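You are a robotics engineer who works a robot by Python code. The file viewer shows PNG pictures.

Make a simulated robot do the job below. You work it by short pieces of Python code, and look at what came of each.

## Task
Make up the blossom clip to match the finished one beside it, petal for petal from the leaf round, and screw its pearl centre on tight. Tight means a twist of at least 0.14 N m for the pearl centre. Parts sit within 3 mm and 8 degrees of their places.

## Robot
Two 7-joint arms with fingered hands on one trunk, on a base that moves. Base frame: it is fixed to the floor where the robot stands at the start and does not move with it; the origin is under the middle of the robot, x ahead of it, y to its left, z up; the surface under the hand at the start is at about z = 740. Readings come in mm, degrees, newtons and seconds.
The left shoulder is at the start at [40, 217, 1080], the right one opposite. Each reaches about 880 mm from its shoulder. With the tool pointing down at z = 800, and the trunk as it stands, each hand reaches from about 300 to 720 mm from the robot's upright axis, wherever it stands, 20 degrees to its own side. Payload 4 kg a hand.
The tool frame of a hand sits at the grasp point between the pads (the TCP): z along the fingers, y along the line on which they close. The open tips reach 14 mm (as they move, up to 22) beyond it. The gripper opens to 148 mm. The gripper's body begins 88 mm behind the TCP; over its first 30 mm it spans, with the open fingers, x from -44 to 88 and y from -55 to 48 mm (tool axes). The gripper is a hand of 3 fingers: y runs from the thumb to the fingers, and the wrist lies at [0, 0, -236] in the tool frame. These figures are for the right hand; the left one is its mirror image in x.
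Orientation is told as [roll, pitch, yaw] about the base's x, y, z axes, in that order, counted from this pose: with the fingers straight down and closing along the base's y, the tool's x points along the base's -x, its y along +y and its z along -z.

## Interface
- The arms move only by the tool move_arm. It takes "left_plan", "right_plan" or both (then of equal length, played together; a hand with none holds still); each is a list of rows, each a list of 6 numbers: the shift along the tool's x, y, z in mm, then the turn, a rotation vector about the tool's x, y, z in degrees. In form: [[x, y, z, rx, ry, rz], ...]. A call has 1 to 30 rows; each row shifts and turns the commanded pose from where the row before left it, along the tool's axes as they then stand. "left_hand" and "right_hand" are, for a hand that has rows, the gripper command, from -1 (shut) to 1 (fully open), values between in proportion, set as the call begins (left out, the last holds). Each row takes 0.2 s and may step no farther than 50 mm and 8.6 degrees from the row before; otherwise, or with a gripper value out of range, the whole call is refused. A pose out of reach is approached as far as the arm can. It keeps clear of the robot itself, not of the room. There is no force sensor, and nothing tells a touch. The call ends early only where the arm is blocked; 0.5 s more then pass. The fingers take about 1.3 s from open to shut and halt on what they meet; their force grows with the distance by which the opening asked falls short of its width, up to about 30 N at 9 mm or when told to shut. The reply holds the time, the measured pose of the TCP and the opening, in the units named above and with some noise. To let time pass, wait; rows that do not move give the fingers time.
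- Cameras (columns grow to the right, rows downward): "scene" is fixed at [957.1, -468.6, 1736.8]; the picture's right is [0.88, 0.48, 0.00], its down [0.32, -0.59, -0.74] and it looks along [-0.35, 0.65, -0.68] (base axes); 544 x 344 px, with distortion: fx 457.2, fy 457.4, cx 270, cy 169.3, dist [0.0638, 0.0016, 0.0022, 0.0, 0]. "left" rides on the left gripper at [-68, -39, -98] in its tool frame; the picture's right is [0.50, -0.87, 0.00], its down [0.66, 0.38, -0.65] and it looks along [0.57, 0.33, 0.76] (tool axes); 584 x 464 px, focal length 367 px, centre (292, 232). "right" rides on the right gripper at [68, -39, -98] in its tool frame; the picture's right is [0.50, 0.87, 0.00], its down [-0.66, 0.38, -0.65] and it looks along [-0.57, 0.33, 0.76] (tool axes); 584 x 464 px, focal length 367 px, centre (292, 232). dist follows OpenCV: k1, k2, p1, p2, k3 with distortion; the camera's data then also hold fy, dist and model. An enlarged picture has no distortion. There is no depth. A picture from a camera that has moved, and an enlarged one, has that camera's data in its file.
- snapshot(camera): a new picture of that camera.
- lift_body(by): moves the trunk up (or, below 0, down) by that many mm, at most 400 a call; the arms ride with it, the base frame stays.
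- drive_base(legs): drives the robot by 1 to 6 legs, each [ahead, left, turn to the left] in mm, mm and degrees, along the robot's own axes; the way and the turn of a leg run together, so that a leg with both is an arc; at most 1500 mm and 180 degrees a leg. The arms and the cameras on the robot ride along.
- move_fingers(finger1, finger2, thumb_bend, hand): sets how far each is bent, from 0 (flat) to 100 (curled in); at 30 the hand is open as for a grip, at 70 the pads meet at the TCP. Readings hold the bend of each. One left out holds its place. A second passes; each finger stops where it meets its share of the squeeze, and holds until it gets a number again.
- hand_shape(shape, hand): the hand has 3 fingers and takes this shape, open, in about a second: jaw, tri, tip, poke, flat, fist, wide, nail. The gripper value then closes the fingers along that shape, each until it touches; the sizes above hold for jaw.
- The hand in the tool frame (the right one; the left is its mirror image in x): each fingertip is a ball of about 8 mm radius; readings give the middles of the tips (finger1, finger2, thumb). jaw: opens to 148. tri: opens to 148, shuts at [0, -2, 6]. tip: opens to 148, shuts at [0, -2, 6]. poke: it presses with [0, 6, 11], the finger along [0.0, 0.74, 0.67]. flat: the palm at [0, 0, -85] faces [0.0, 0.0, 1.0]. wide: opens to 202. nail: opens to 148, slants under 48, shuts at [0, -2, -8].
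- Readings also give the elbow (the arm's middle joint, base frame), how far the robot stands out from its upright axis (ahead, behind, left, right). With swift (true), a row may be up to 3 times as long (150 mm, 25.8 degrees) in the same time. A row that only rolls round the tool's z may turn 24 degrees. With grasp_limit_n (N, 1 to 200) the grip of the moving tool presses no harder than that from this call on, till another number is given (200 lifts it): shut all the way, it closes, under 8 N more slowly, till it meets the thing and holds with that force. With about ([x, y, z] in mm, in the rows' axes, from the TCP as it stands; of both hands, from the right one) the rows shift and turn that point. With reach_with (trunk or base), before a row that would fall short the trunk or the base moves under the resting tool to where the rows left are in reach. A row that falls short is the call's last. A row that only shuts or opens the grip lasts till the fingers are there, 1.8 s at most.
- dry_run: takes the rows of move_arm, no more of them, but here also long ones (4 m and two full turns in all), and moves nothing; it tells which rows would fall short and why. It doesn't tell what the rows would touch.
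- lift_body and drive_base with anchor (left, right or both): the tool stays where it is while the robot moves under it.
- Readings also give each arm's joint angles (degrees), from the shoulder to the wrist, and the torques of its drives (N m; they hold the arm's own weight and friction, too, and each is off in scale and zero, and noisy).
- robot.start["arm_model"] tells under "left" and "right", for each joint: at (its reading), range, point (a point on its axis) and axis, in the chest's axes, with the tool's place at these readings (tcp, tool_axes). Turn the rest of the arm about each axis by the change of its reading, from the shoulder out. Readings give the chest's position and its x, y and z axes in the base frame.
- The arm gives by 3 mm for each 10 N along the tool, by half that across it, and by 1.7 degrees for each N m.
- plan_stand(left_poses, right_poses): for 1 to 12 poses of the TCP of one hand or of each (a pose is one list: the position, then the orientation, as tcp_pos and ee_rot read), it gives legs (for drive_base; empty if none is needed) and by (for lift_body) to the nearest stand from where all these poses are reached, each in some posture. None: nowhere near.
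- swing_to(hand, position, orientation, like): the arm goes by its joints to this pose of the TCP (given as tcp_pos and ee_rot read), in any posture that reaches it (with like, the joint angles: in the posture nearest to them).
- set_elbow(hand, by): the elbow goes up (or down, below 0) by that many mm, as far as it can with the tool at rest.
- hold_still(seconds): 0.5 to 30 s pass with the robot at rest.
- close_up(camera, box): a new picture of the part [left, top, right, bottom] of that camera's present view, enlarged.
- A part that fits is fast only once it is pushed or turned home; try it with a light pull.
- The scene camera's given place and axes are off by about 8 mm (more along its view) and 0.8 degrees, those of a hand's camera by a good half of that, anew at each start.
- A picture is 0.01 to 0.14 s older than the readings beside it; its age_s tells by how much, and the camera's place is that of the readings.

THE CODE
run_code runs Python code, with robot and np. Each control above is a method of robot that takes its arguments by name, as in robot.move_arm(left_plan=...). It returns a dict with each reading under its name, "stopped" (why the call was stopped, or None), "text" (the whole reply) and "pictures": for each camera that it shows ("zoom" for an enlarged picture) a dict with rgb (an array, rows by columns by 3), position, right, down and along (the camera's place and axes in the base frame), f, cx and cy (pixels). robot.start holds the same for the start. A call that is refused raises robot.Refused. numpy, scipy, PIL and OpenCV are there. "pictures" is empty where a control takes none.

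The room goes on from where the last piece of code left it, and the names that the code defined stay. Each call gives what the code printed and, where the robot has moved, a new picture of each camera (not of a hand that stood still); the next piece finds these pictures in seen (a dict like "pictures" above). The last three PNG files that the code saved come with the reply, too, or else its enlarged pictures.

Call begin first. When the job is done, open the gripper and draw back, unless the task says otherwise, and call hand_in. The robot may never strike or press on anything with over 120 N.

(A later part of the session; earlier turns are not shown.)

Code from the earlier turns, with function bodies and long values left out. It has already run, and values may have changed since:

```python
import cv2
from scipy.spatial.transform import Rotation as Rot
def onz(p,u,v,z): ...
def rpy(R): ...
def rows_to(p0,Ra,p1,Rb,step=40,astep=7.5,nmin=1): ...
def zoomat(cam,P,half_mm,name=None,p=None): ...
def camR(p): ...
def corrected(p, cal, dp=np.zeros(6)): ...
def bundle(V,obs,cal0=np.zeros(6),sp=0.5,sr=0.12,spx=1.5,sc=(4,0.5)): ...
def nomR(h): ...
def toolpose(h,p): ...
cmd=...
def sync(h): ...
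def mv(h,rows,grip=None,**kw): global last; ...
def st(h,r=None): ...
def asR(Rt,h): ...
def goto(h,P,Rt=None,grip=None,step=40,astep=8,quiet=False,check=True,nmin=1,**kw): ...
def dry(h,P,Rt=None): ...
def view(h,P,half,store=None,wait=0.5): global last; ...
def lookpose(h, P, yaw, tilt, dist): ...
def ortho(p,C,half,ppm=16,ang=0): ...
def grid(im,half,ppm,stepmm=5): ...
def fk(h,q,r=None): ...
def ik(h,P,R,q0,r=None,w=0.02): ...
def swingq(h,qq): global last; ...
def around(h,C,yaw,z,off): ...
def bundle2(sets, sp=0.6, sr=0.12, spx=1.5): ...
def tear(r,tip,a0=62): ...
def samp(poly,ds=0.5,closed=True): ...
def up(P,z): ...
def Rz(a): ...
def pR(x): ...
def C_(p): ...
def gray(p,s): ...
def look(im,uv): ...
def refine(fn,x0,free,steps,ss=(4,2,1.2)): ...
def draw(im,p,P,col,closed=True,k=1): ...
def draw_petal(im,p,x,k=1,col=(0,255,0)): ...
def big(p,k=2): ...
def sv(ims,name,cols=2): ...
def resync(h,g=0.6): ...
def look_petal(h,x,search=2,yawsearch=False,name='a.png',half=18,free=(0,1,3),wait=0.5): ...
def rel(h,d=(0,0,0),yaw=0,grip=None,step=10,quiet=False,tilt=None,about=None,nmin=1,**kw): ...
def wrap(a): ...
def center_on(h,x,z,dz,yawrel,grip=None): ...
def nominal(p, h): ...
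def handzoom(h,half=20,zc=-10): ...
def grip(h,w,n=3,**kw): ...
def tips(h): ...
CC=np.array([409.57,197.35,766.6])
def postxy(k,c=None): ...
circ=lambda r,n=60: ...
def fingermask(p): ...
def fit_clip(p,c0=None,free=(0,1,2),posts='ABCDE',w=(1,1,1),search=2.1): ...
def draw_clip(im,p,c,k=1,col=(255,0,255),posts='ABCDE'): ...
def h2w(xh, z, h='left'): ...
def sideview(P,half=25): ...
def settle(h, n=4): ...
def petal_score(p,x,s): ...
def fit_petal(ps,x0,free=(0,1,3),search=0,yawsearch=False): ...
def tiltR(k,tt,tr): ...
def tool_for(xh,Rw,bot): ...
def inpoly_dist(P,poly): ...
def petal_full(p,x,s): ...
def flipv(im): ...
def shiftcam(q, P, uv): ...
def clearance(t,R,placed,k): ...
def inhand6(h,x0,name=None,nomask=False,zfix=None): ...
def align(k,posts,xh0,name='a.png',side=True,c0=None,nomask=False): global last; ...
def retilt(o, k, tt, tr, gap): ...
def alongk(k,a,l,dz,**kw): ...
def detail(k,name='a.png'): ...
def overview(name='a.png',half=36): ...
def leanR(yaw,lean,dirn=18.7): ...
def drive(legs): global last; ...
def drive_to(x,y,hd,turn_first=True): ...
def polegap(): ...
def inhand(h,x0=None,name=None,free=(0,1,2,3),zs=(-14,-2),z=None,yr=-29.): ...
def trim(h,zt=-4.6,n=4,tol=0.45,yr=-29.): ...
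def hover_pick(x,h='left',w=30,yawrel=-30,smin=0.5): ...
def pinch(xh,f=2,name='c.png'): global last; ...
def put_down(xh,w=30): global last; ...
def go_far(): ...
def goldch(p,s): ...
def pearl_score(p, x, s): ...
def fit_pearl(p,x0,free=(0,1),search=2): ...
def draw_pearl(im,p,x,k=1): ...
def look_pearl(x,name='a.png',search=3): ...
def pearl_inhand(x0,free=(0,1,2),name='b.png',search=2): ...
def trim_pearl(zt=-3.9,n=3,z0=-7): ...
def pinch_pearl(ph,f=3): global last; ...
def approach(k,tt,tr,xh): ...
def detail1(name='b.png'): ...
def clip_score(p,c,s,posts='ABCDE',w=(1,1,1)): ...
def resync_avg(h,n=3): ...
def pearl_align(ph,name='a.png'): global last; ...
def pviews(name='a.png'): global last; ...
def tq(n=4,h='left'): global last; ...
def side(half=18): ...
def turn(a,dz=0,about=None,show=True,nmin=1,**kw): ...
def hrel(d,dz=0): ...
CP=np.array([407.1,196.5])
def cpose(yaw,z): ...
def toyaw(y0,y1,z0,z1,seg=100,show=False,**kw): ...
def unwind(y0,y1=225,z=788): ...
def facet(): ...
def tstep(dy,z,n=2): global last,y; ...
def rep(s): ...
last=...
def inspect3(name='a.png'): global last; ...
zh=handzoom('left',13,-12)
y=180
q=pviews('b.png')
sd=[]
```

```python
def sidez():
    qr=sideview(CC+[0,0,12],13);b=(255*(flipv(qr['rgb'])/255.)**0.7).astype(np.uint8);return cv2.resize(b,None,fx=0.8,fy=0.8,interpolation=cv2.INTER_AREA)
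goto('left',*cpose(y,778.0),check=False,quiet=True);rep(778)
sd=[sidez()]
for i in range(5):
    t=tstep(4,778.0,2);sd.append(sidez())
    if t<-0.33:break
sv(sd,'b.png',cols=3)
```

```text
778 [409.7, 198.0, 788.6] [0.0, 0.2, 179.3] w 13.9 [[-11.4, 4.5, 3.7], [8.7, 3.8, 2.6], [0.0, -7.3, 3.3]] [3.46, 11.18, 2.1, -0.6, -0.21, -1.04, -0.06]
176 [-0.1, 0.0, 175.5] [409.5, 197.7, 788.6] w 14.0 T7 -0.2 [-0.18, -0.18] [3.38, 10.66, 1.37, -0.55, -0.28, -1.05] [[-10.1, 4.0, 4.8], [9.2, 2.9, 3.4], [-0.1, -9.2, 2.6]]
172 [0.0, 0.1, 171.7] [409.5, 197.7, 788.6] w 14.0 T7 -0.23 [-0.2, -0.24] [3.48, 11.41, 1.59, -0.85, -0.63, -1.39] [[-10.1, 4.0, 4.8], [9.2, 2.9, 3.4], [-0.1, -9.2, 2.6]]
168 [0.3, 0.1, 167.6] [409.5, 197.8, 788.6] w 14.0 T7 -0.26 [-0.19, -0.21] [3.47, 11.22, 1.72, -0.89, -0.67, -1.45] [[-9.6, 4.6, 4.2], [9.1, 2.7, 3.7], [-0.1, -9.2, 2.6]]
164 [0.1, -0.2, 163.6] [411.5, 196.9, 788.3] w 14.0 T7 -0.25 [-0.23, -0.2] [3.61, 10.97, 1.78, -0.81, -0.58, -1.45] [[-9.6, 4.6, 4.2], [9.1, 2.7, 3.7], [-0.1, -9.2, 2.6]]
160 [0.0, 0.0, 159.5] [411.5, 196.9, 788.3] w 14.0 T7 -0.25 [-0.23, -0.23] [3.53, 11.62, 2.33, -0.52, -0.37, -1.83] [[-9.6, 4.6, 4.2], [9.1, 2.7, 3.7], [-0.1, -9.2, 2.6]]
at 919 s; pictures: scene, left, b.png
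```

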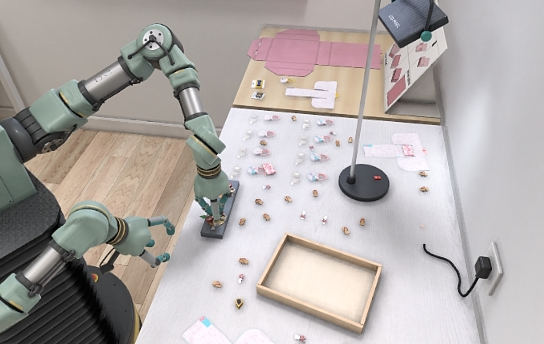

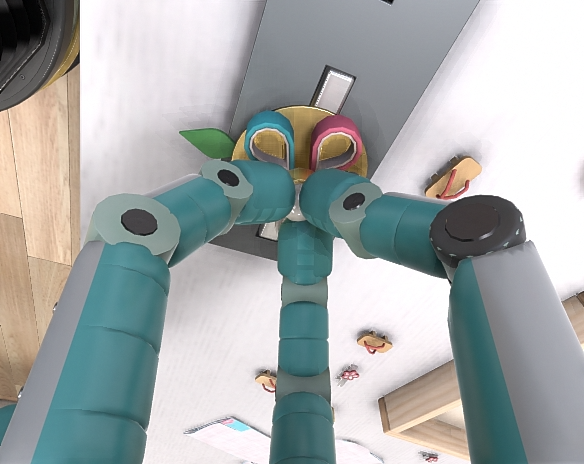

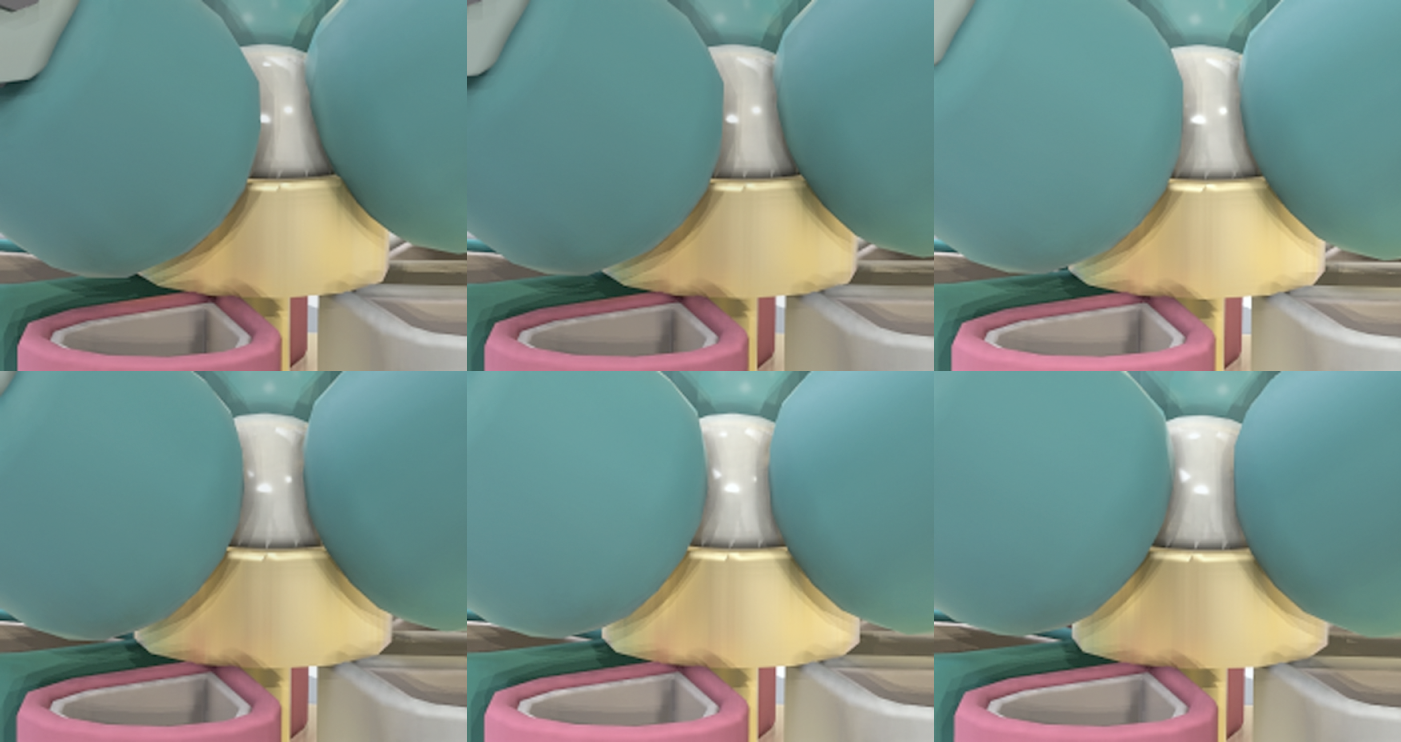

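```python
print(robot.start['arm_model']['left'].keys() if isinstance(robot.start['arm_model']['left'],dict) else robot.start['arm_model']['left'])
T,P=tq(4);print(T,P,last['left_joint angles'],last['chest position'],last['chest axes'])
```

```text
dict_keys(['at', 'range', 'point', 'axis', 'slides', 'tcp', 'tool_axes'])
[ 3.62 11.24  2.33 -0.71 -0.39 -1.8  -0.22] [411.5 196.9 788.3] [-32.3, 123.1, 9.1, 107.9, -86.8, 67.4, 89.9] [-96.9, -131.5, 1008.2] [[0.9654, -0.2607, -0.0014], [0.2607, 0.9654, -0.0009], [0.0015, 0.0005, 1.0]]
at 921 s; pictures: scene
```

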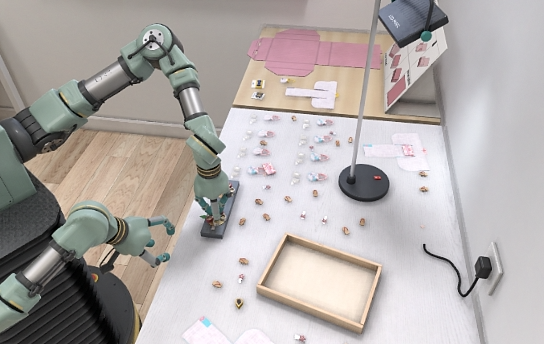

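```python
T0=np.array([9.0,15.7,5.25,-1.25,0.11,-0.21,-0.045])
def jac(h='left'):
    q=np.array(last[h+'_joint angles'],float);p,R,_=fk(h,q);J=np.zeros((6,7))
    for i in range(7):
        d=q.copy();d[i]+=0.01;p2,R2,_=fk(h,d)
        J[:3,i]=(p2-p)/1000/np.radians(0.01);J[3:,i]=Rot.from_matrix(R2@R.T).as_rotvec()/np.radians(0.01)
    return J
def wrench(T):
    J=jac();w=1/np.array([0.4,0.5,0.3,0.25,0.12,0.12,0.03])
    A=np.vstack([J.T*w[:,None],np.c_[np.zeros((2,3)),np.eye(2)/0.08,np.zeros(2)]]);b=np.r_[(T-T0)*w,0,0]
    x=np.linalg.lstsq(A,b,rcond=None)[0];return np.round(x,3),np.round(J.T@x-(T-T0),2)
print(np.round(jac(),3));print(wrench(T))
```

```text
[[ 0.21  0.12  0.22 -0.33 -0.12 -0.19  0.  ]
 [-0.06 -0.04 -0.3  -0.22 -0.15  0.07 -0.  ]
 [ 0.37  0.2   0.24 -0.1  -0.   -0.    0.  ]
 [-0.26  0.82 -0.5  -0.15 -0.66  0.3  -0.  ]
 [-0.96 -0.22 -0.73  0.6   0.53  0.81  0.  ]
 [-0.   -0.53 -0.46 -0.78  0.54  0.5   1.  ]]
(array([  6.77,  -2.23, -20.84,  -0.05,  -0.01,  -0.17]), array([-0.66,  1.3 ,  0.21,  0.04, -0.06,  0.04,  0.  ]))
at 921 s; pictures: none, as the robot has not moved
```

```python
CP=CP+np.array([-1.0,0.3])
goto('left',*cpose(y,775.0),check=False,quiet=True,step=1.5)
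grip('left',0,n=1,grasp_limit_n=24);rep(775)
print(wrench(tq(2)[0])[0])
sd=[sidez()]
for i in range(5):
    t=tstep(4,775.0,2);sd.append(sidez());W=wrench(np.array(last['left_joint torques']))[0];print(W)
    if t<-0.29 or np.linalg.norm(W[:3])>50:break
sv(sd,'b.png',cols=3)
```

```text
STOPPED/short None [ 4.54 -0.79 13.2 ] clock: 922.0
left_tcp_pos: [411.4, 196.8, 788.2]
left_ee_rot: [-0.2, 0.3, 159.4]
left_gripper_width: 14.1
left_shape: jaw
left_bend: [70.0, 70.0, 67.0]
left_fingertips: [[-9.6, 4.6, 4.2], [9.1, 2.7, 3.7], [-0.1, -9.2, 2.6]]
left_joint angles: [-32.3, 123.1, 9.0, 108.0, -87.0, 67.2, 90.1]
left_joint torques: [1.28, 9.02, 1.06, -0.55, -0.34, -1.73, -0.24]
left_elbow: [202.3, 327.4, 1163.3]
right_tcp
Traceback (most recent call last):
  File "code152", line 2, in <module>
    goto('left',*cpose(y,775.0),check=False,quiet=True,step=1.5)
    ~~~~^^^^^^^^^^^^^^^^^^^^^^^^^^^^^^^^^^^^^^^^^^^^^^^^^^^^^^^^
  File "code11", line 31, in goto
    mv(h,rows,grip,**kw)
    ~~^^^^^^^^^^^^^^^^^^
  File "code11", line 17, in mv
    print('STOPPED/short',last['stopped'],pm-p,last['text'][:400]); sync(h); raise RuntimeError('short')
                                                                             ^^^^^^^^^^^^^^^^^^^^^^^^^^^
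RuntimeError: short
at 922 s; pictures: scene
```

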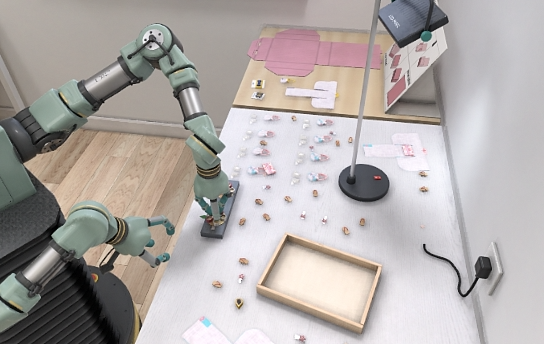

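```python
cmd['left']=list(cpose(y,775.0))
def raw(P,R,step=40,**kw):
    global last
    rows=rows_to(*cmd['left'],P,R,step,8,1)
    last=robot.move_arm(left_plan=rows,**kw);cmd['left']=[np.array(P,float),R]
    if last['stopped']: raise RuntimeError(last['stopped'])
def tstep2(dy,z,n=2):
    global y,last
    y-=dy;raw(*cpose(y,z))
    t1=last['left_joint torques'][6];T,P=tq(n);W=wrench(T)[0]
    print(y,last['left_ee_rot'],P,'T7',t1,T[6],'W',W,last['left_fingertips'])
    return T[6],W
print(wrench(tq(2)[0])[0])
raw(*cpose(y,775.0),left_hand=-1.0,grasp_limit_n=24);rep(24)
print(wrench(tq(2)[0])[0])
sd=[sidez()]
for i in range(5):
    t,W=tstep2(4,775.0,2);sd.append(sidez())
    if t<-0.29 or np.linalg.norm(W[:3])>50:break
sv(sd,'b.png',cols=3)
```

```text
[  6.75  -1.42 -26.6   -0.07  -0.01  -0.19]
24 [411.5, 196.8, 788.2] [-0.1, 0.3, 159.4] w 14.1 [[-9.6, 4.6, 4.2], [9.1, 2.7, 3.7], [-0.1, -9.2, 2.6]] [1.73, 9.54, 0.49, -0.41, -0.46, -1.73, -0.17]
[  6.81  -1.33 -26.31  -0.07  -0.01  -0.14]
156 [0.1, 0.5, 155.3] [411.3 197.3 788.2] T7 -0.22 -0.25 W [  6.7    0.26 -26.27  -0.05  -0.02  -0.2 ] [[-9.8, 6.1, 4.0], [11.6, 3.1, 2.8], [0.5, -8.0, 3.4]]
152 [0.0, 0.4, 151.4] [411.1 197.1 788.2] T7 -0.32 -0.23 W [  5.92  -1.46 -26.08  -0.07  -0.    -0.18] [[-9.8, 6.1, 4.0], [11.6, 3.1, 2.8], [0.0, -9.4, 2.8]]
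148 [0.1, 0.3, 147.5] [411.25 197.2  788.2 ] T7 -0.29 -0.245 W [  7.04  -1.36 -26.66  -0.05  -0.01  -0.2 ] [[-9.8, 6.1, 4.0], [11.6, 3.1, 2.8], [0.5, -8.4, 2.9]]
144 [0.0, 0.5, 143.6] [411.2 197.2 788.2] T7 -0.29 -0.25 W [  7.49  -1.68 -26.58  -0.04  -0.01  -0.2 ] [[-9.8, 6.1, 4.0], [11.0, 2.3, 4.4], [0.5, -8.4, 2.9]]
140 [-0.1, 0.2, 139.9] [411.3 197.1 788.2] T7 -0.31 -0.235 W [  7.36  -2.72 -24.48  -0.04  -0.01  -0.19] [[-9.8, 6.1, 4.0], [11.2, 3.1, 3.6], [0.5, -8.4, 2.9]]
at 932 s; pictures: scene, left, b.png
```

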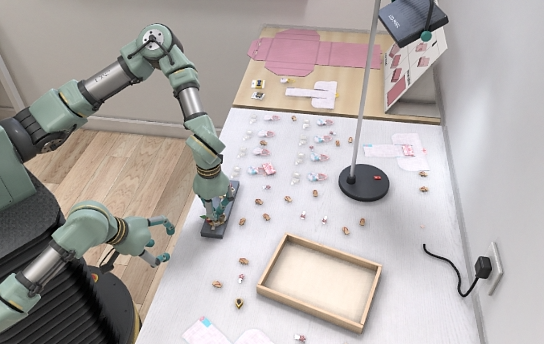

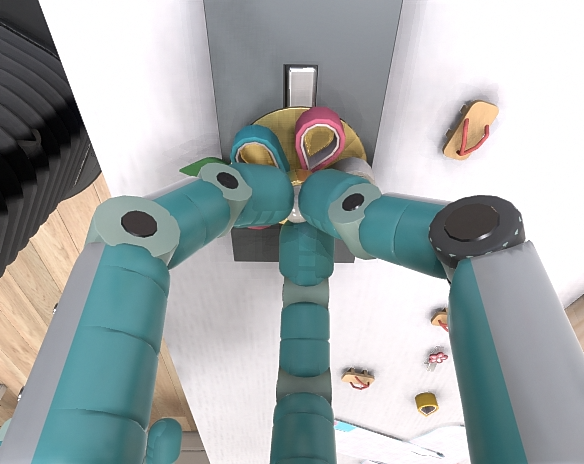

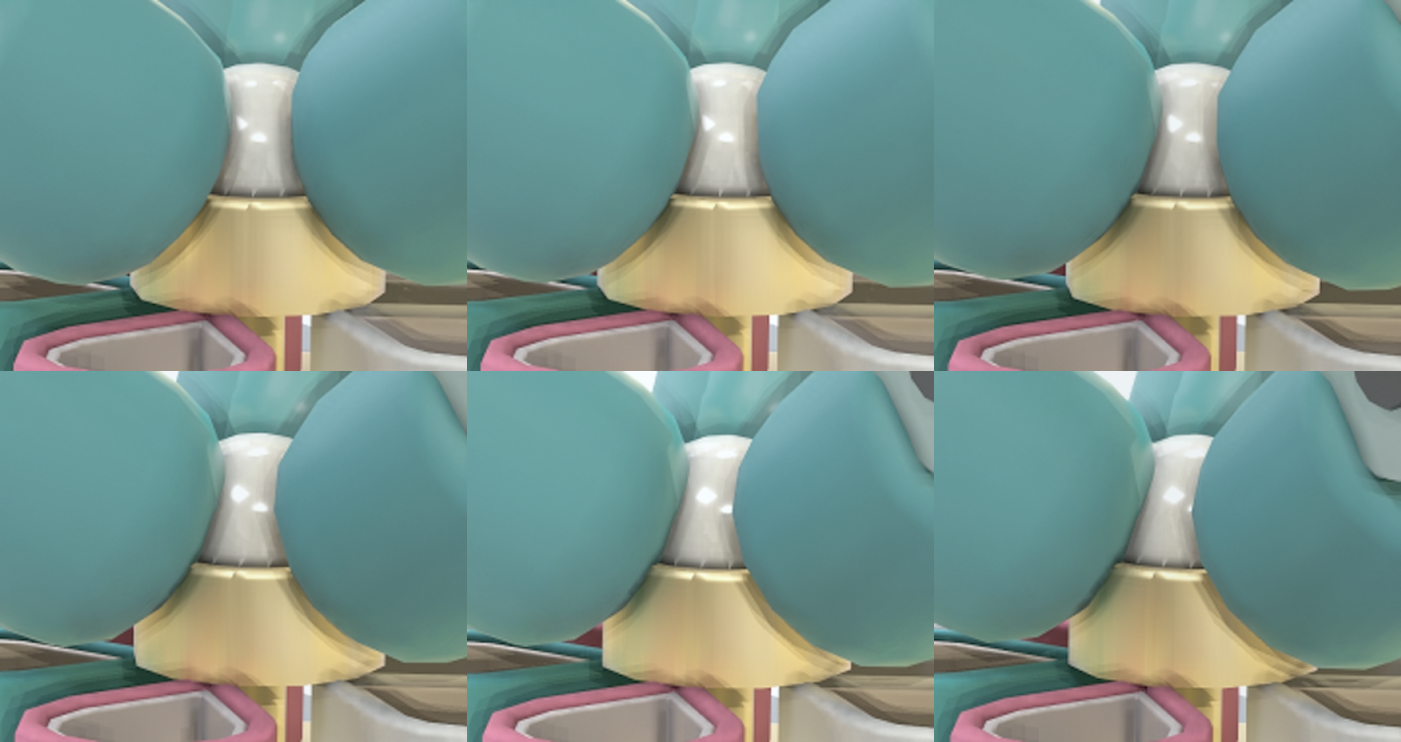

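```python
t,W=tstep2(4,775.0,2)
raw(*cpose(y,780.0),step=2.5)
raw(*cpose(y,782.5),left_hand=-1.0,grasp_limit_n=10);rep('a')
raw(*cpose(y,785.5),left_hand=-1.0,grasp_limit_n=4);rep('b')
grip('left',34,n=3,grasp_limit_n=4);rep('c')
goto('left',*cpose(y,791),check=False,quiet=True)
y=165
goto('left',*cpose(y,791),check=False)
inspect3()
```

```text
136 [0.0, 0.3, 135.8] [411.3 197.1 788.2] T7 -0.33 -0.275 W [  7.93  -3.47 -24.94  -0.04  -0.01  -0.23] [[-9.8, 6.1, 4.0], [11.1, 2.3, 3.0], [0.5, -8.4, 2.9]]
a [411.2, 197.7, 788.8] [0.1, 0.0, 135.5] w 13.1 [[-9.8, 6.1, 4.0], [11.4, 3.7, 4.1], [0.5, -8.4, 2.9]] [5.75, 13.96, 2.45, -1.23, -0.77, -0.84, -0.11]
b [411.4, 198.6, 789.1] [0.1, -0.1, 135.2] w 11.1 [[-10.0, 6.9, 3.7], [11.4, 3.7, 4.1], [0.5, -7.5, 3.9]] [7.76, 14.83, 3.22, -1.07, -0.46, -0.36, -0.02]
c [411.9, 199.0, 786.6] [0.0, -0.2, 135.2] w 33.2 [[-21.6, 11.9, 6.5], [22.8, 13.0, 6.2], [0.5, -25.2, 6.0]] [9.11, 15.94, 5.23, -1.31, 0.08, -0.25, -0.03]
left t 939.5 [411.7, 199.3, 793.3] [0.0, -0.2, 164.5] err [4.91 1.65 2.3 ] [ 0.05  0.19 -0.5 ] w 33.2 J [-31.0, 123.0, 9.0, 108.1, -87.0, 68.8, 94.2]
at 940 s; pictures: scene, left, a.png
```

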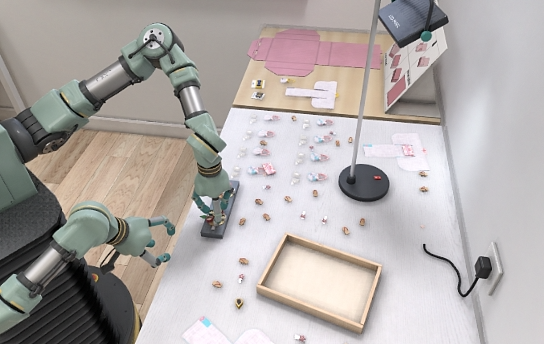

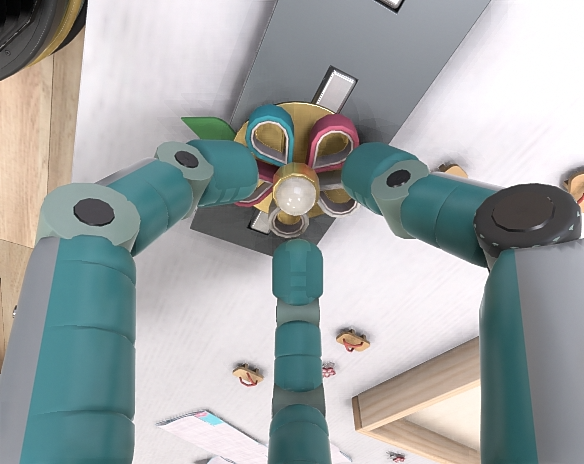

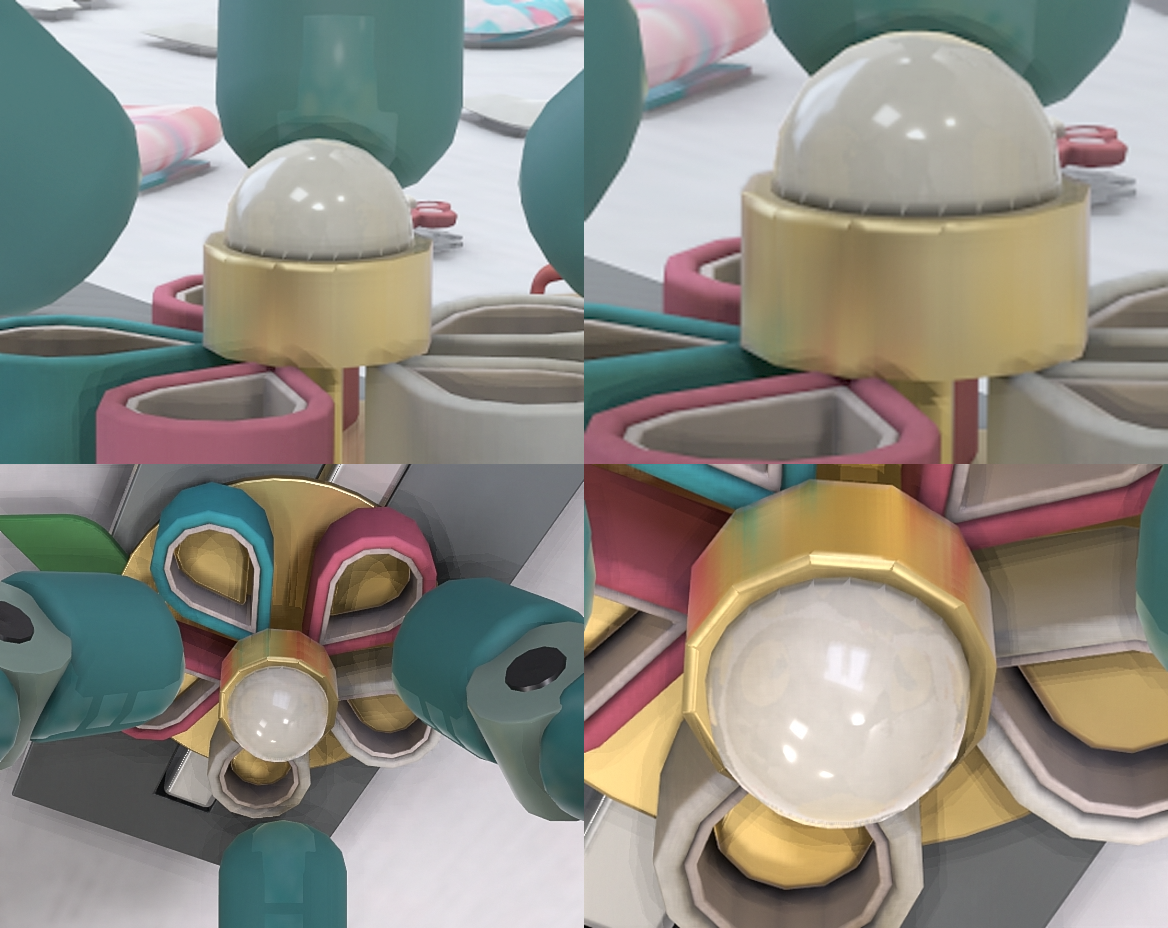

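```python
import glob,os
print(os.getcwd());fs=sorted(glob.glob('*zoom*.png')+glob.glob('/*/*zoom*.png')+glob.glob('/*/*/*zoom*.png'),key=os.path.getmtime);print(len(fs),fs[-5:]);print(os.listdir('.')[:30])
print(zh['rgb'].shape)
zn=handzoom('left',13,-12)
def enh(a):
    g=a.astype(np.float32);g=cv2.GaussianBlur(g,(0,0),1.2);return np.clip(128+(g-cv2.GaussianBlur(g,(0,0),25))*9,0,255).astype(np.uint8)
sv([cv2.resize(enh(i['rgb'])[90:390,90:400],None,fx=2.2,fy=2.2) for i in (zh,zn)],'a.png',cols=2)
```

```text
/workdir/runs/start0
0 []
['now.json', '.link', '.new', 'a.png', '.mark', 'c.png', 'z0.png', '.shown', 'printed.txt', 'pics', 'b.png']
(464, 584, 3)
at 940 s; pictures: a.png
```

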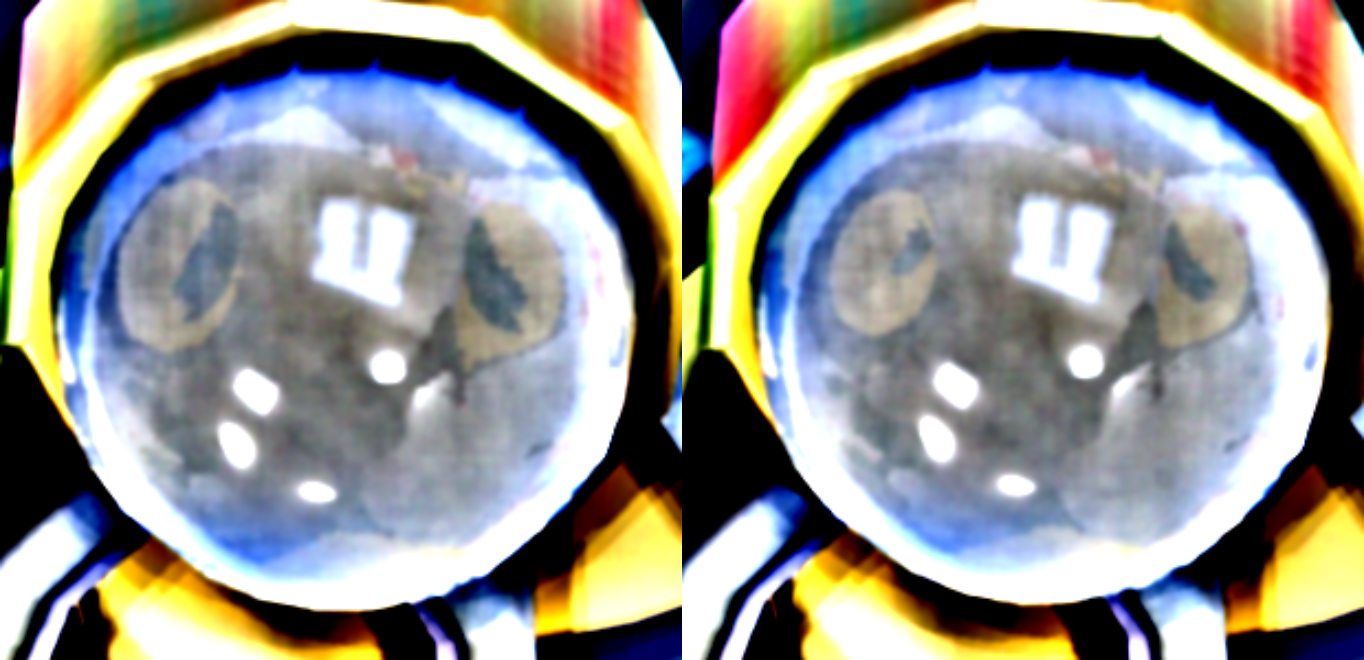

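```python
y=172
goto('left',*cpose(y,789),check=False,quiet=True)
grip('left',25,n=2,grasp_limit_n=4)
goto('left',*cpose(y,785.8),check=False,step=1.5)
grip('left',0,n=1,grasp_limit_n=7.9);rep('8')
raw(*cpose(y,785.0),left_hand=-1.0,grasp_limit_n=19);rep(19)
CP=CP+np.array([-0.7,0.2])
raw(*cpose(y,781.0),step=1.5);rep(781)
raw(*cpose(y,776.5),step=1.5,left_hand=-1.0,grasp_limit_n=24);rep(776.5)
print(wrench(tq(2)[0])[0])
sd=[sidez()]
for i in range(5):
    t,W=tstep2(2.5,776.5,2);sd.append(sidez())
    if t<-0.29 or np.linalg.norm(W[:3])>50:break
sv(sd,'b.png',cols=3)
```

```text
left t 942.5 [411.2, 199.0, 789.3] [0.2, -0.4, 171.1] err [4.52 1.27 3.5 ] [-0.14  0.43 -0.9 ] w 24.8 J [-31.2, 122.9, 8.6, 108.4, -87.1, 68.1, 101.4]
8 [409.6, 197.4, 790.5] [0.2, -0.3, 171.1] w 11.6 [[-9.2, 6.3, 3.8], [10.9, 5.5, 6.0], [0.1, -11.0, 5.7]] [7.59, 14.73, 4.28, -1.08, 0.21, -0.07, -0.12]
19 [409.8, 197.1, 790.7] [0.3, -0.3, 171.1] w 10.9 [[-10.4, 5.1, 3.8], [10.3, 5.1, 4.6], [0.1, -11.0, 5.7]] [6.94, 14.19, 3.76, -1.12, -0.03, -0.48, -0.11]
781 [409.7, 196.9, 791.2] [0.2, -0.1, 171.1] w 10.9 [[-10.4, 5.1, 3.8], [10.3, 5.1, 4.6], [-0.8, -9.8, 5.3]] [4.73, 11.62, 2.58, -0.58, 0.01, -0.68, -0.11]
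776.5 [409.7, 196.7, 791.0] [0.3, 0.3, 171.0] w 10.9 [[-10.4, 5.1, 3.8], [10.3, 5.1, 4.6], [-0.8, -9.8, 5.3]] [1.33, 9.15, 0.31, 0.16, -0.13, -0.96, -0.18]
[  3.49  -0.15 -24.5   -0.07   0.01  -0.08]
169.5 [0.2, 0.1, 169.1] [409.8 196.7 790.9] T7 -0.15 -0.115 W [  3.89   0.1  -25.08  -0.06  -0.01  -0.07] [[-10.4, 5.1, 3.8], [10.3, 4.3, 4.3], [-0.8, -9.8, 5.3]]
167.0 [0.2, 0.2, 166.6] [409.7 196.7 791. ] T7 -0.17 -0.15 W [  3.77  -0.08 -24.61  -0.05  -0.02  -0.1 ] [[-10.4, 5.7, 3.9], [10.3, 4.3, 4.3], [-0.8, -9.8, 5.3]]
164.5 [0.4, 0.3, 164.0] [409.6 196.6 790.9] T7 -0.19 -0.145 W [  5.36  -2.77 -24.87  -0.06   0.    -0.09] [[-9.1, 6.1, 3.9], [10.9, 3.4, 3.7], [-0.8, -9.8, 5.3]]
162.0 [0.3, 0.2, 161.6] [409.8 196.6 790.9] T7 -0.1 -0.12 W [  7.08  -2.33 -27.85  -0.05  -0.01  -0.07] [[-9.1, 6.1, 3.9], [10.9, 3.4, 3.7], [-0.8, -9.8, 5.3]]
159.5 [0.1, 0.0, 159.1] [409.8 196.5 790.9] T7 -0.12 -0.06 W [  5.48  -2.29 -25.32  -0.06  -0.    -0.01] [[-9.0, 7.4, 4.1], [11.0, 3.7, 4.2], [-0.8, -9.8, 5.3]]
at 955 s; pictures: scene, left, b.png
```

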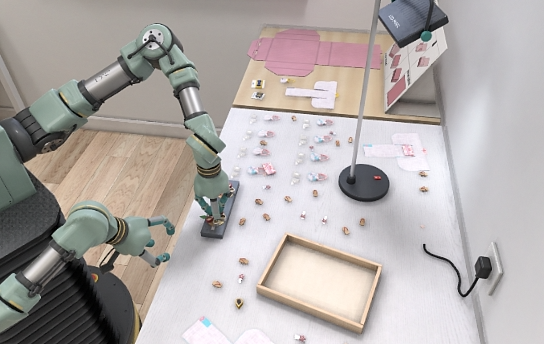

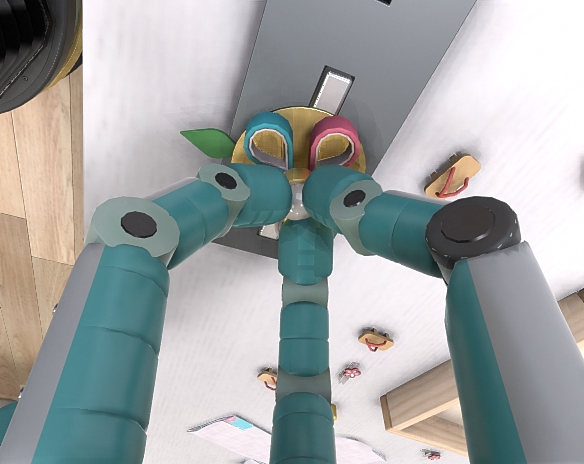

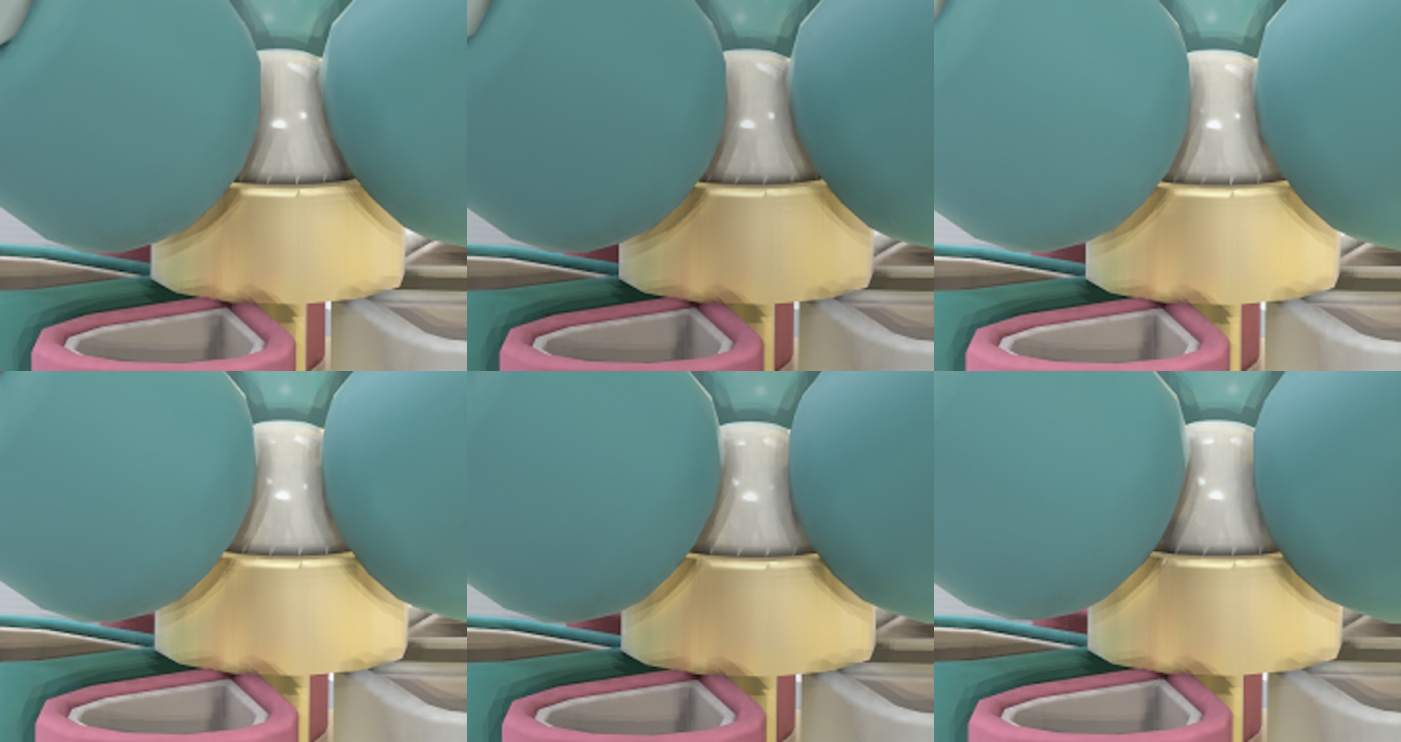

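```python
raw(*cpose(y,781.0),step=2.5)
raw(*cpose(y,784.5),left_hand=-1.0,grasp_limit_n=10)
raw(*cpose(y,787.5),left_hand=-1.0,grasp_limit_n=4)
grip('left',30,n=3,grasp_limit_n=4)
CP=np.array([406.3,196.7]);y=176
goto('left',*cpose(y,789),check=False,quiet=True)
grip('left',25,n=2,grasp_limit_n=4)
z=785.0
for k in range(4):
    goto('left',*cpose(y,z),check=False,quiet=True,step=1.5);T,P=tq(2);print(z,T,P,wrench(T)[0])
    if P[2]<786.8:break
    z-=0.7
q=pviews('b.png')
```

```text
785.0 [ 8.94 15.6   5.2  -1.34  0.12 -0.2  -0.03] [410.6 199.5 788.7] [ 0.09  0.1  -0.16 -0.01  0.    0.02]
784.3 [ 9.01 15.19  5.39 -1.37  0.11 -0.18 -0.05] [409.  197.5 786.7] [ 0.05  0.08  0.08 -0.01  0.01 -0.  ]
at 964 s; pictures: scene, left, b.png
```

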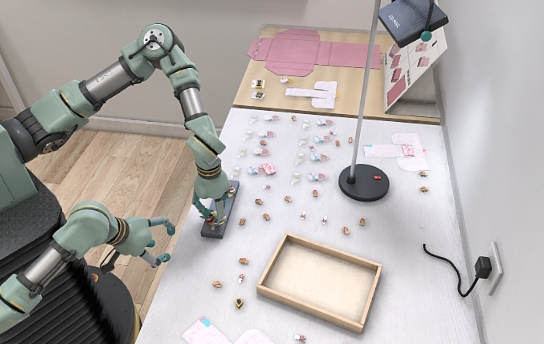

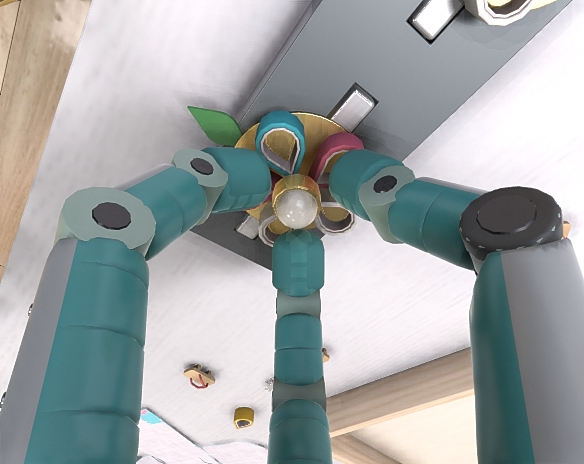

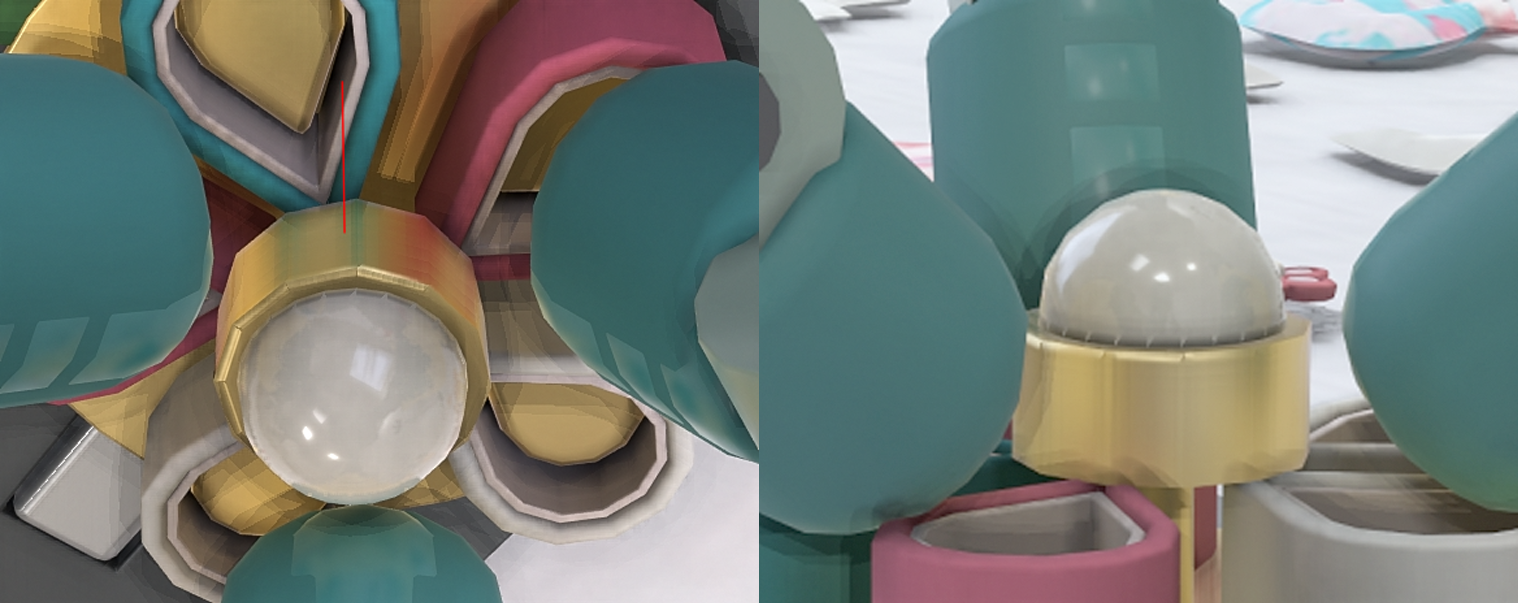

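```python
CP=np.array([406.9,196.4])
goto('left',*cpose(y,784.2),check=False,quiet=True)
grip('left',0,n=1,grasp_limit_n=3);rep('3N')
for f,z in ((5,782.7),(7.9,781.7),(10,781.2),(13,780.6),(16,779.8),(19,779.0),(22,777.5)):
    raw(*cpose(y,z));raw(*cpose(y,z),left_hand=-1.0,grasp_limit_n=f);rep(f)
CP=CP+np.array([-0.9,0.2])
raw(*cpose(y,775.0),step=1.5);raw(*cpose(y,775.0),left_hand=-1.0,grasp_limit_n=24);rep(24)
print(wrench(tq(2)[0])[0])
sd=[sidez()]
for i in range(5):
    t,W=tstep2(3,775.0,2);sd.append(sidez())
    if t<-0.29 or np.linalg.norm(W[:3])>50:break
sv(sd,'b.png',cols=3)
```

```text
3N [411.1, 197.9, 786.4] [-0.1, -0.2, 175.1] w 13.4 [[-14.3, 8.5, 5.7], [11.9, 7.3, 5.8], [0.2, -14.0, 6.6]] [8.46, 14.51, 4.74, -1.13, -0.02, -0.24, -0.04]
5 [411.1, 197.9, 786.1] [-0.1, -0.3, 175.1] w 13.5 [[-14.3, 8.5, 5.7], [12.2, 7.9, 5.5], [-0.2, -13.2, 5.8]] [8.35, 13.57, 4.12, -1.34, -0.21, -0.28, -0.13]
7.9 [412.0, 197.3, 786.8] [-0.2, -0.2, 175.1] w 14.2 [[-12.8, 8.7, 5.1], [12.2, 7.9, 5.5], [1.4, -13.0, 5.3]] [6.86, 13.03, 3.5, -0.66, -0.02, -0.43, -0.03]
10 [412.0, 197.3, 786.8] [-0.1, -0.2, 175.1] w 14.1 [[-12.8, 8.7, 5.1], [11.1, 7.2, 4.8], [1.4, -13.0, 5.3]] [6.42, 13.34, 3.62, -0.74, 0.08, -0.36, -0.1]
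13 [412.0, 197.3, 786.7] [-0.3, 0.0, 175.3] w 14.2 [[-12.8, 8.7, 5.1], [11.3, 6.5, 5.1], [0.1, -11.5, 5.1]] [6.55, 12.8, 3.08, -0.36, 0.19, -0.16, -0.04]
16 [412.1, 197.3, 786.6] [-0.3, 0.1, 175.3] w 14.0 [[-12.8, 8.7, 5.1], [11.3, 6.5, 5.1], [0.1, -11.5, 5.1]] [5.4, 12.77, 2.63, -0.34, 0.31, -0.09, -0.12]
19 [412.3, 197.2, 786.8] [-0.3, 0.1, 175.3] w 14.2 [[-13.2, 7.4, 5.8], [9.6, 5.7, 3.6], [0.1, -11.5, 5.1]] [6.1, 12.07, 2.37, -0.23, 0.33, -0.04, -0.14]
22 [412.1, 199.1, 786.1] [-0.2, 0.2, 175.2] w 14.2 [[-14.0, 6.9, 5.1], [10.3, 5.8, 4.4], [0.7, -12.2, 4.7]] [4.18, 11.62, 1.75, 0.24, 0.27, -0.27, -0.09]
24 [411.5, 196.9, 785.7] [-0.2, 0.3, 175.1] w 15.7 [[-13.5, 8.1, 5.5], [11.0, 4.1, 3.1], [0.7, -12.2, 4.7]] [2.88, 10.89, 0.29, 0.34, 0.19, 0.13, 0.05]
[ -1.56   1.94 -16.55  -0.07   0.02   0.05]
173 [0.2, 0.4, 172.6] [411.65 196.95 785.75] T7 -0.15 -0.07 W [ -0.43   1.16 -15.89  -0.06   0.01  -0.02] [[-13.5, 8.1, 5.5], [11.0, 4.1, 3.1], [-0.3, -11.6, 4.9]]
170 [0.0, 0.5, 169.2] [411.6  196.85 785.7 ] T7 -0.19 -0.125 W [  0.36   0.64 -17.71  -0.07   0.01  -0.07] [[-12.0, 9.1, 5.2], [11.1, 3.7, 3.3], [-0.3, -11.6, 4.9]]
167 [0.0, 0.1, 166.4] [411.6 196.9 785.7] T7 -0.17 -0.155 W [  0.08   0.92 -17.75  -0.07   0.01  -0.1 ] [[-12.0, 9.1, 5.2], [11.1, 3.7, 3.3], [-0.3, -11.6, 4.9]]
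164 [0.2, 0.2, 163.4] [412.  196.8 785.7] T7 -0.19 -0.2 W [  2.73  -0.68 -18.81  -0.06   0.01  -0.14] [[-12.0, 10.0, 4.4], [11.1, 3.7, 3.3], [-0.3, -11.6, 4.9]]
161 [-0.3, 0.1, 160.6] [411.75 196.7  785.6 ] T7 -0.23 -0.19 W [  2.04  -1.32 -18.97  -0.08   0.01  -0.13] [[-11.4, 9.0, 4.5], [11.1, 2.2, 2.8], [-0.3, -11.6, 4.9]]
at 983 s; pictures: scene, left, b.png
```

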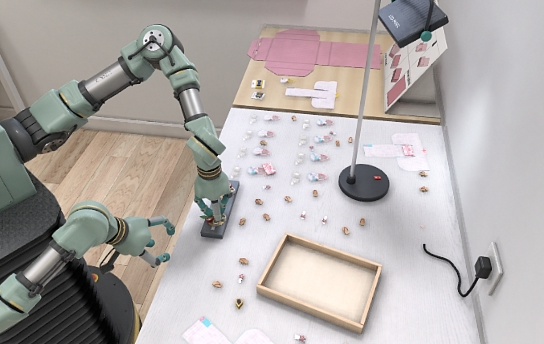

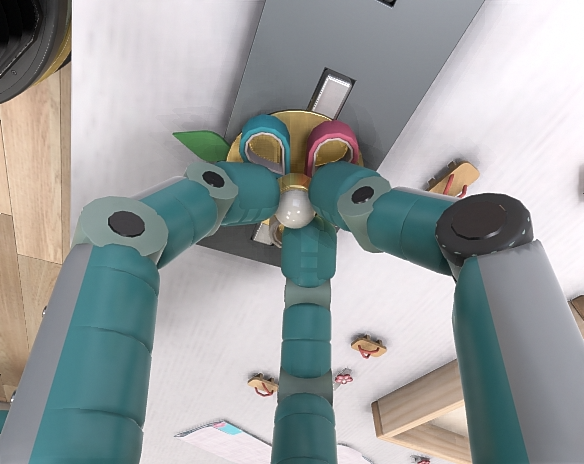

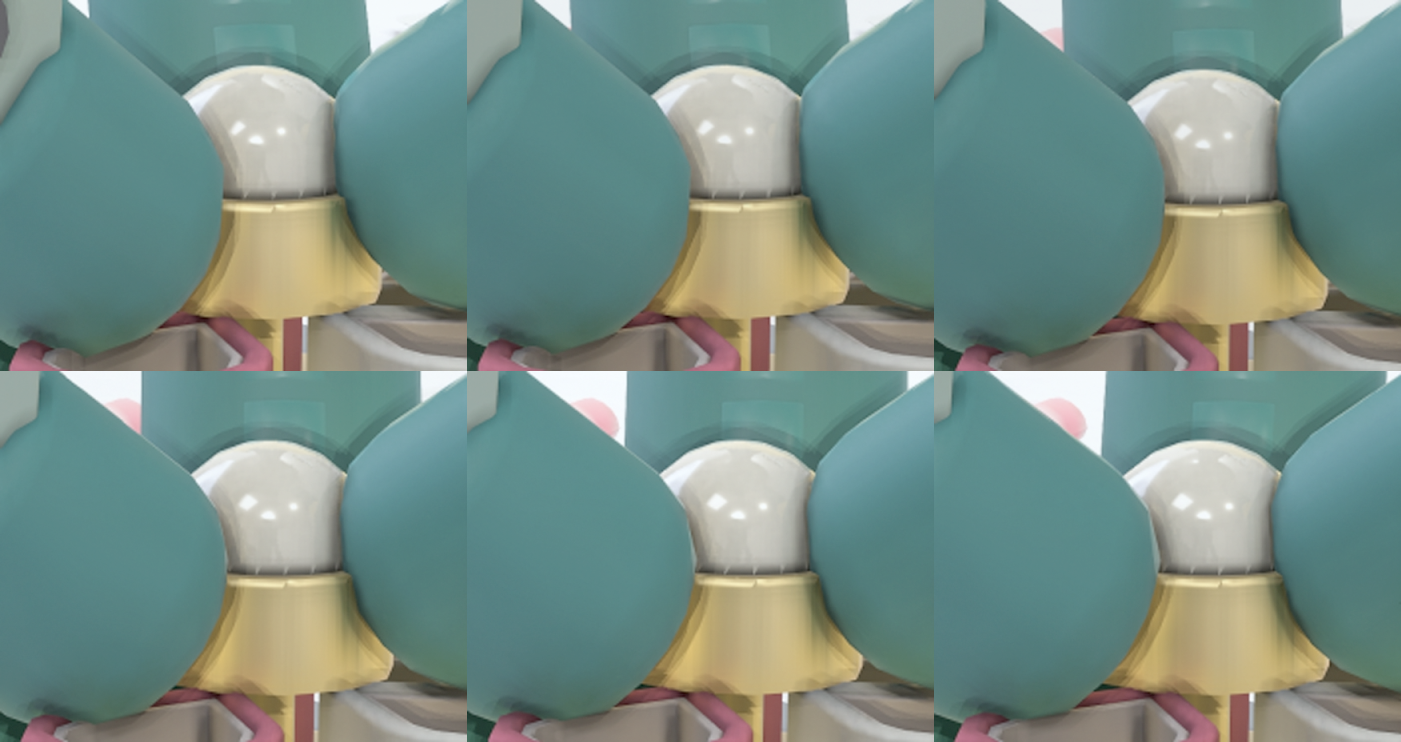

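```python
for z in (778,779.5,781,782):
    raw(*cpose(y,z),step=1.5);T,P=tq(1);rep(z)
    if P[2]>787.6:break
print(wrench(T)[0])
sv([side(),sidez()] if False else [side()],'b.png')
```

```text
778 [412.0, 197.0, 785.9] [-0.1, 0.0, 160.5] w 15.4 [[-11.4, 9.0, 4.5], [11.1, 2.2, 2.8], [-0.3, -11.6, 4.9]] [5.17, 11.51, 1.78, -0.82, -0.27, -0.33, -0.13]
779.5 [411.5, 196.8, 786.2] [-0.1, 0.0, 160.5] w 14.9 [[-11.6, 9.6, 5.2], [11.1, 2.2, 2.8], [-0.3, -11.6, 4.9]] [5.58, 13.16, 2.57, -0.15, 0.03, -0.35, -0.15]
781 [410.8, 198.4, 785.5] [-0.1, -0.1, 160.5] w 14.9 [[-12.1, 9.7, 5.3], [12.1, 3.0, 3.8], [0.2, -13.1, 5.3]] [6.38, 13.71, 2.97, -1.11, -0.16, -0.41, -0.12]
782 [410.5, 198.5, 785.9] [-0.1, 0.0, 160.5] w 14.8 [[-12.1, 9.7, 5.3], [12.1, 3.0, 3.8], [0.2, -13.1, 5.3]] [6.99, 13.86, 3.27, -0.56, -0.01, -0.13, -0.07]
[-0.37  0.95 -6.33 -0.01 -0.01 -0.03]
at 988 s; pictures: scene, b.png
```

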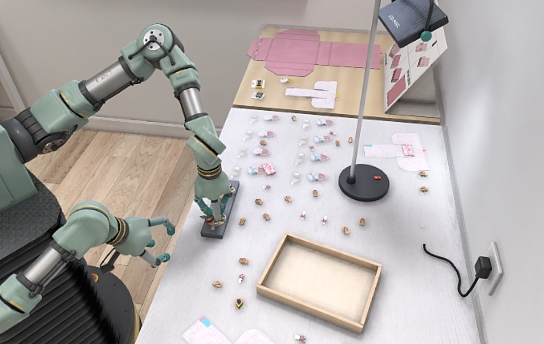

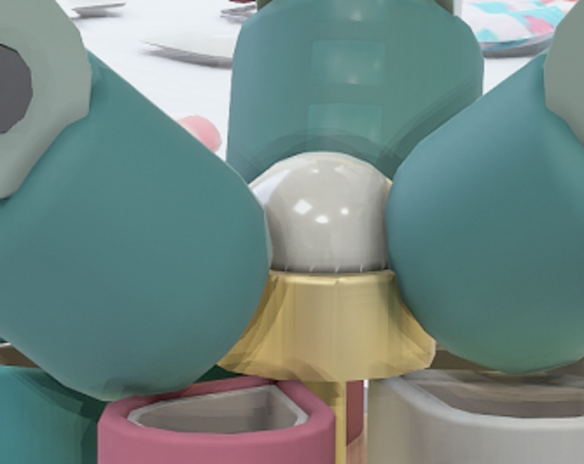

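```python
raw(*cpose(y,783.5),left_hand=-1.0,grasp_limit_n=4)
grip('left',28,n=3,grasp_limit_n=4)
CP=np.array([406.8,196.4])
goto('left',*cpose(y,788),check=False,quiet=True);y=178
goto('left',*cpose(y,788),check=False,quiet=True)
grip('left',25,n=2,grasp_limit_n=4)
goto('left',*cpose(y,783.6),check=False,quiet=True,step=1.5);T,P=tq(1);print(P,wrench(T)[0])
grip('left',0,n=1,grasp_limit_n=16);rep(16)
raw(*cpose(y,781.5),left_hand=-1.0,grasp_limit_n=19);rep(19)
sv([side()],'b.png')
```

```text
[413.1 198.  786.4] [ 1.31  0.29 -3.81 -0.02  0.    0.02]
16 [411.5, 196.7, 789.3] [0.2, -0.1, 177.4] w 13.5 [[-11.1, 6.5, 4.0], [8.7, 4.1, 3.2], [-0.8, -9.8, 3.9]] [6.53, 13.2, 3.65, -0.95, 0.02, -0.32, -0.12]
19 [411.5, 196.3, 789.4] [0.4, 0.1, 177.4] w 13.3 [[-11.3, 6.2, 4.2], [9.4, 2.7, 4.0], [-0.8, -9.8, 3.9]] [5.79, 12.13, 2.78, -0.53, 0.19, -0.1, -0.18]
at 997 s; pictures: scene, left, b.png
```

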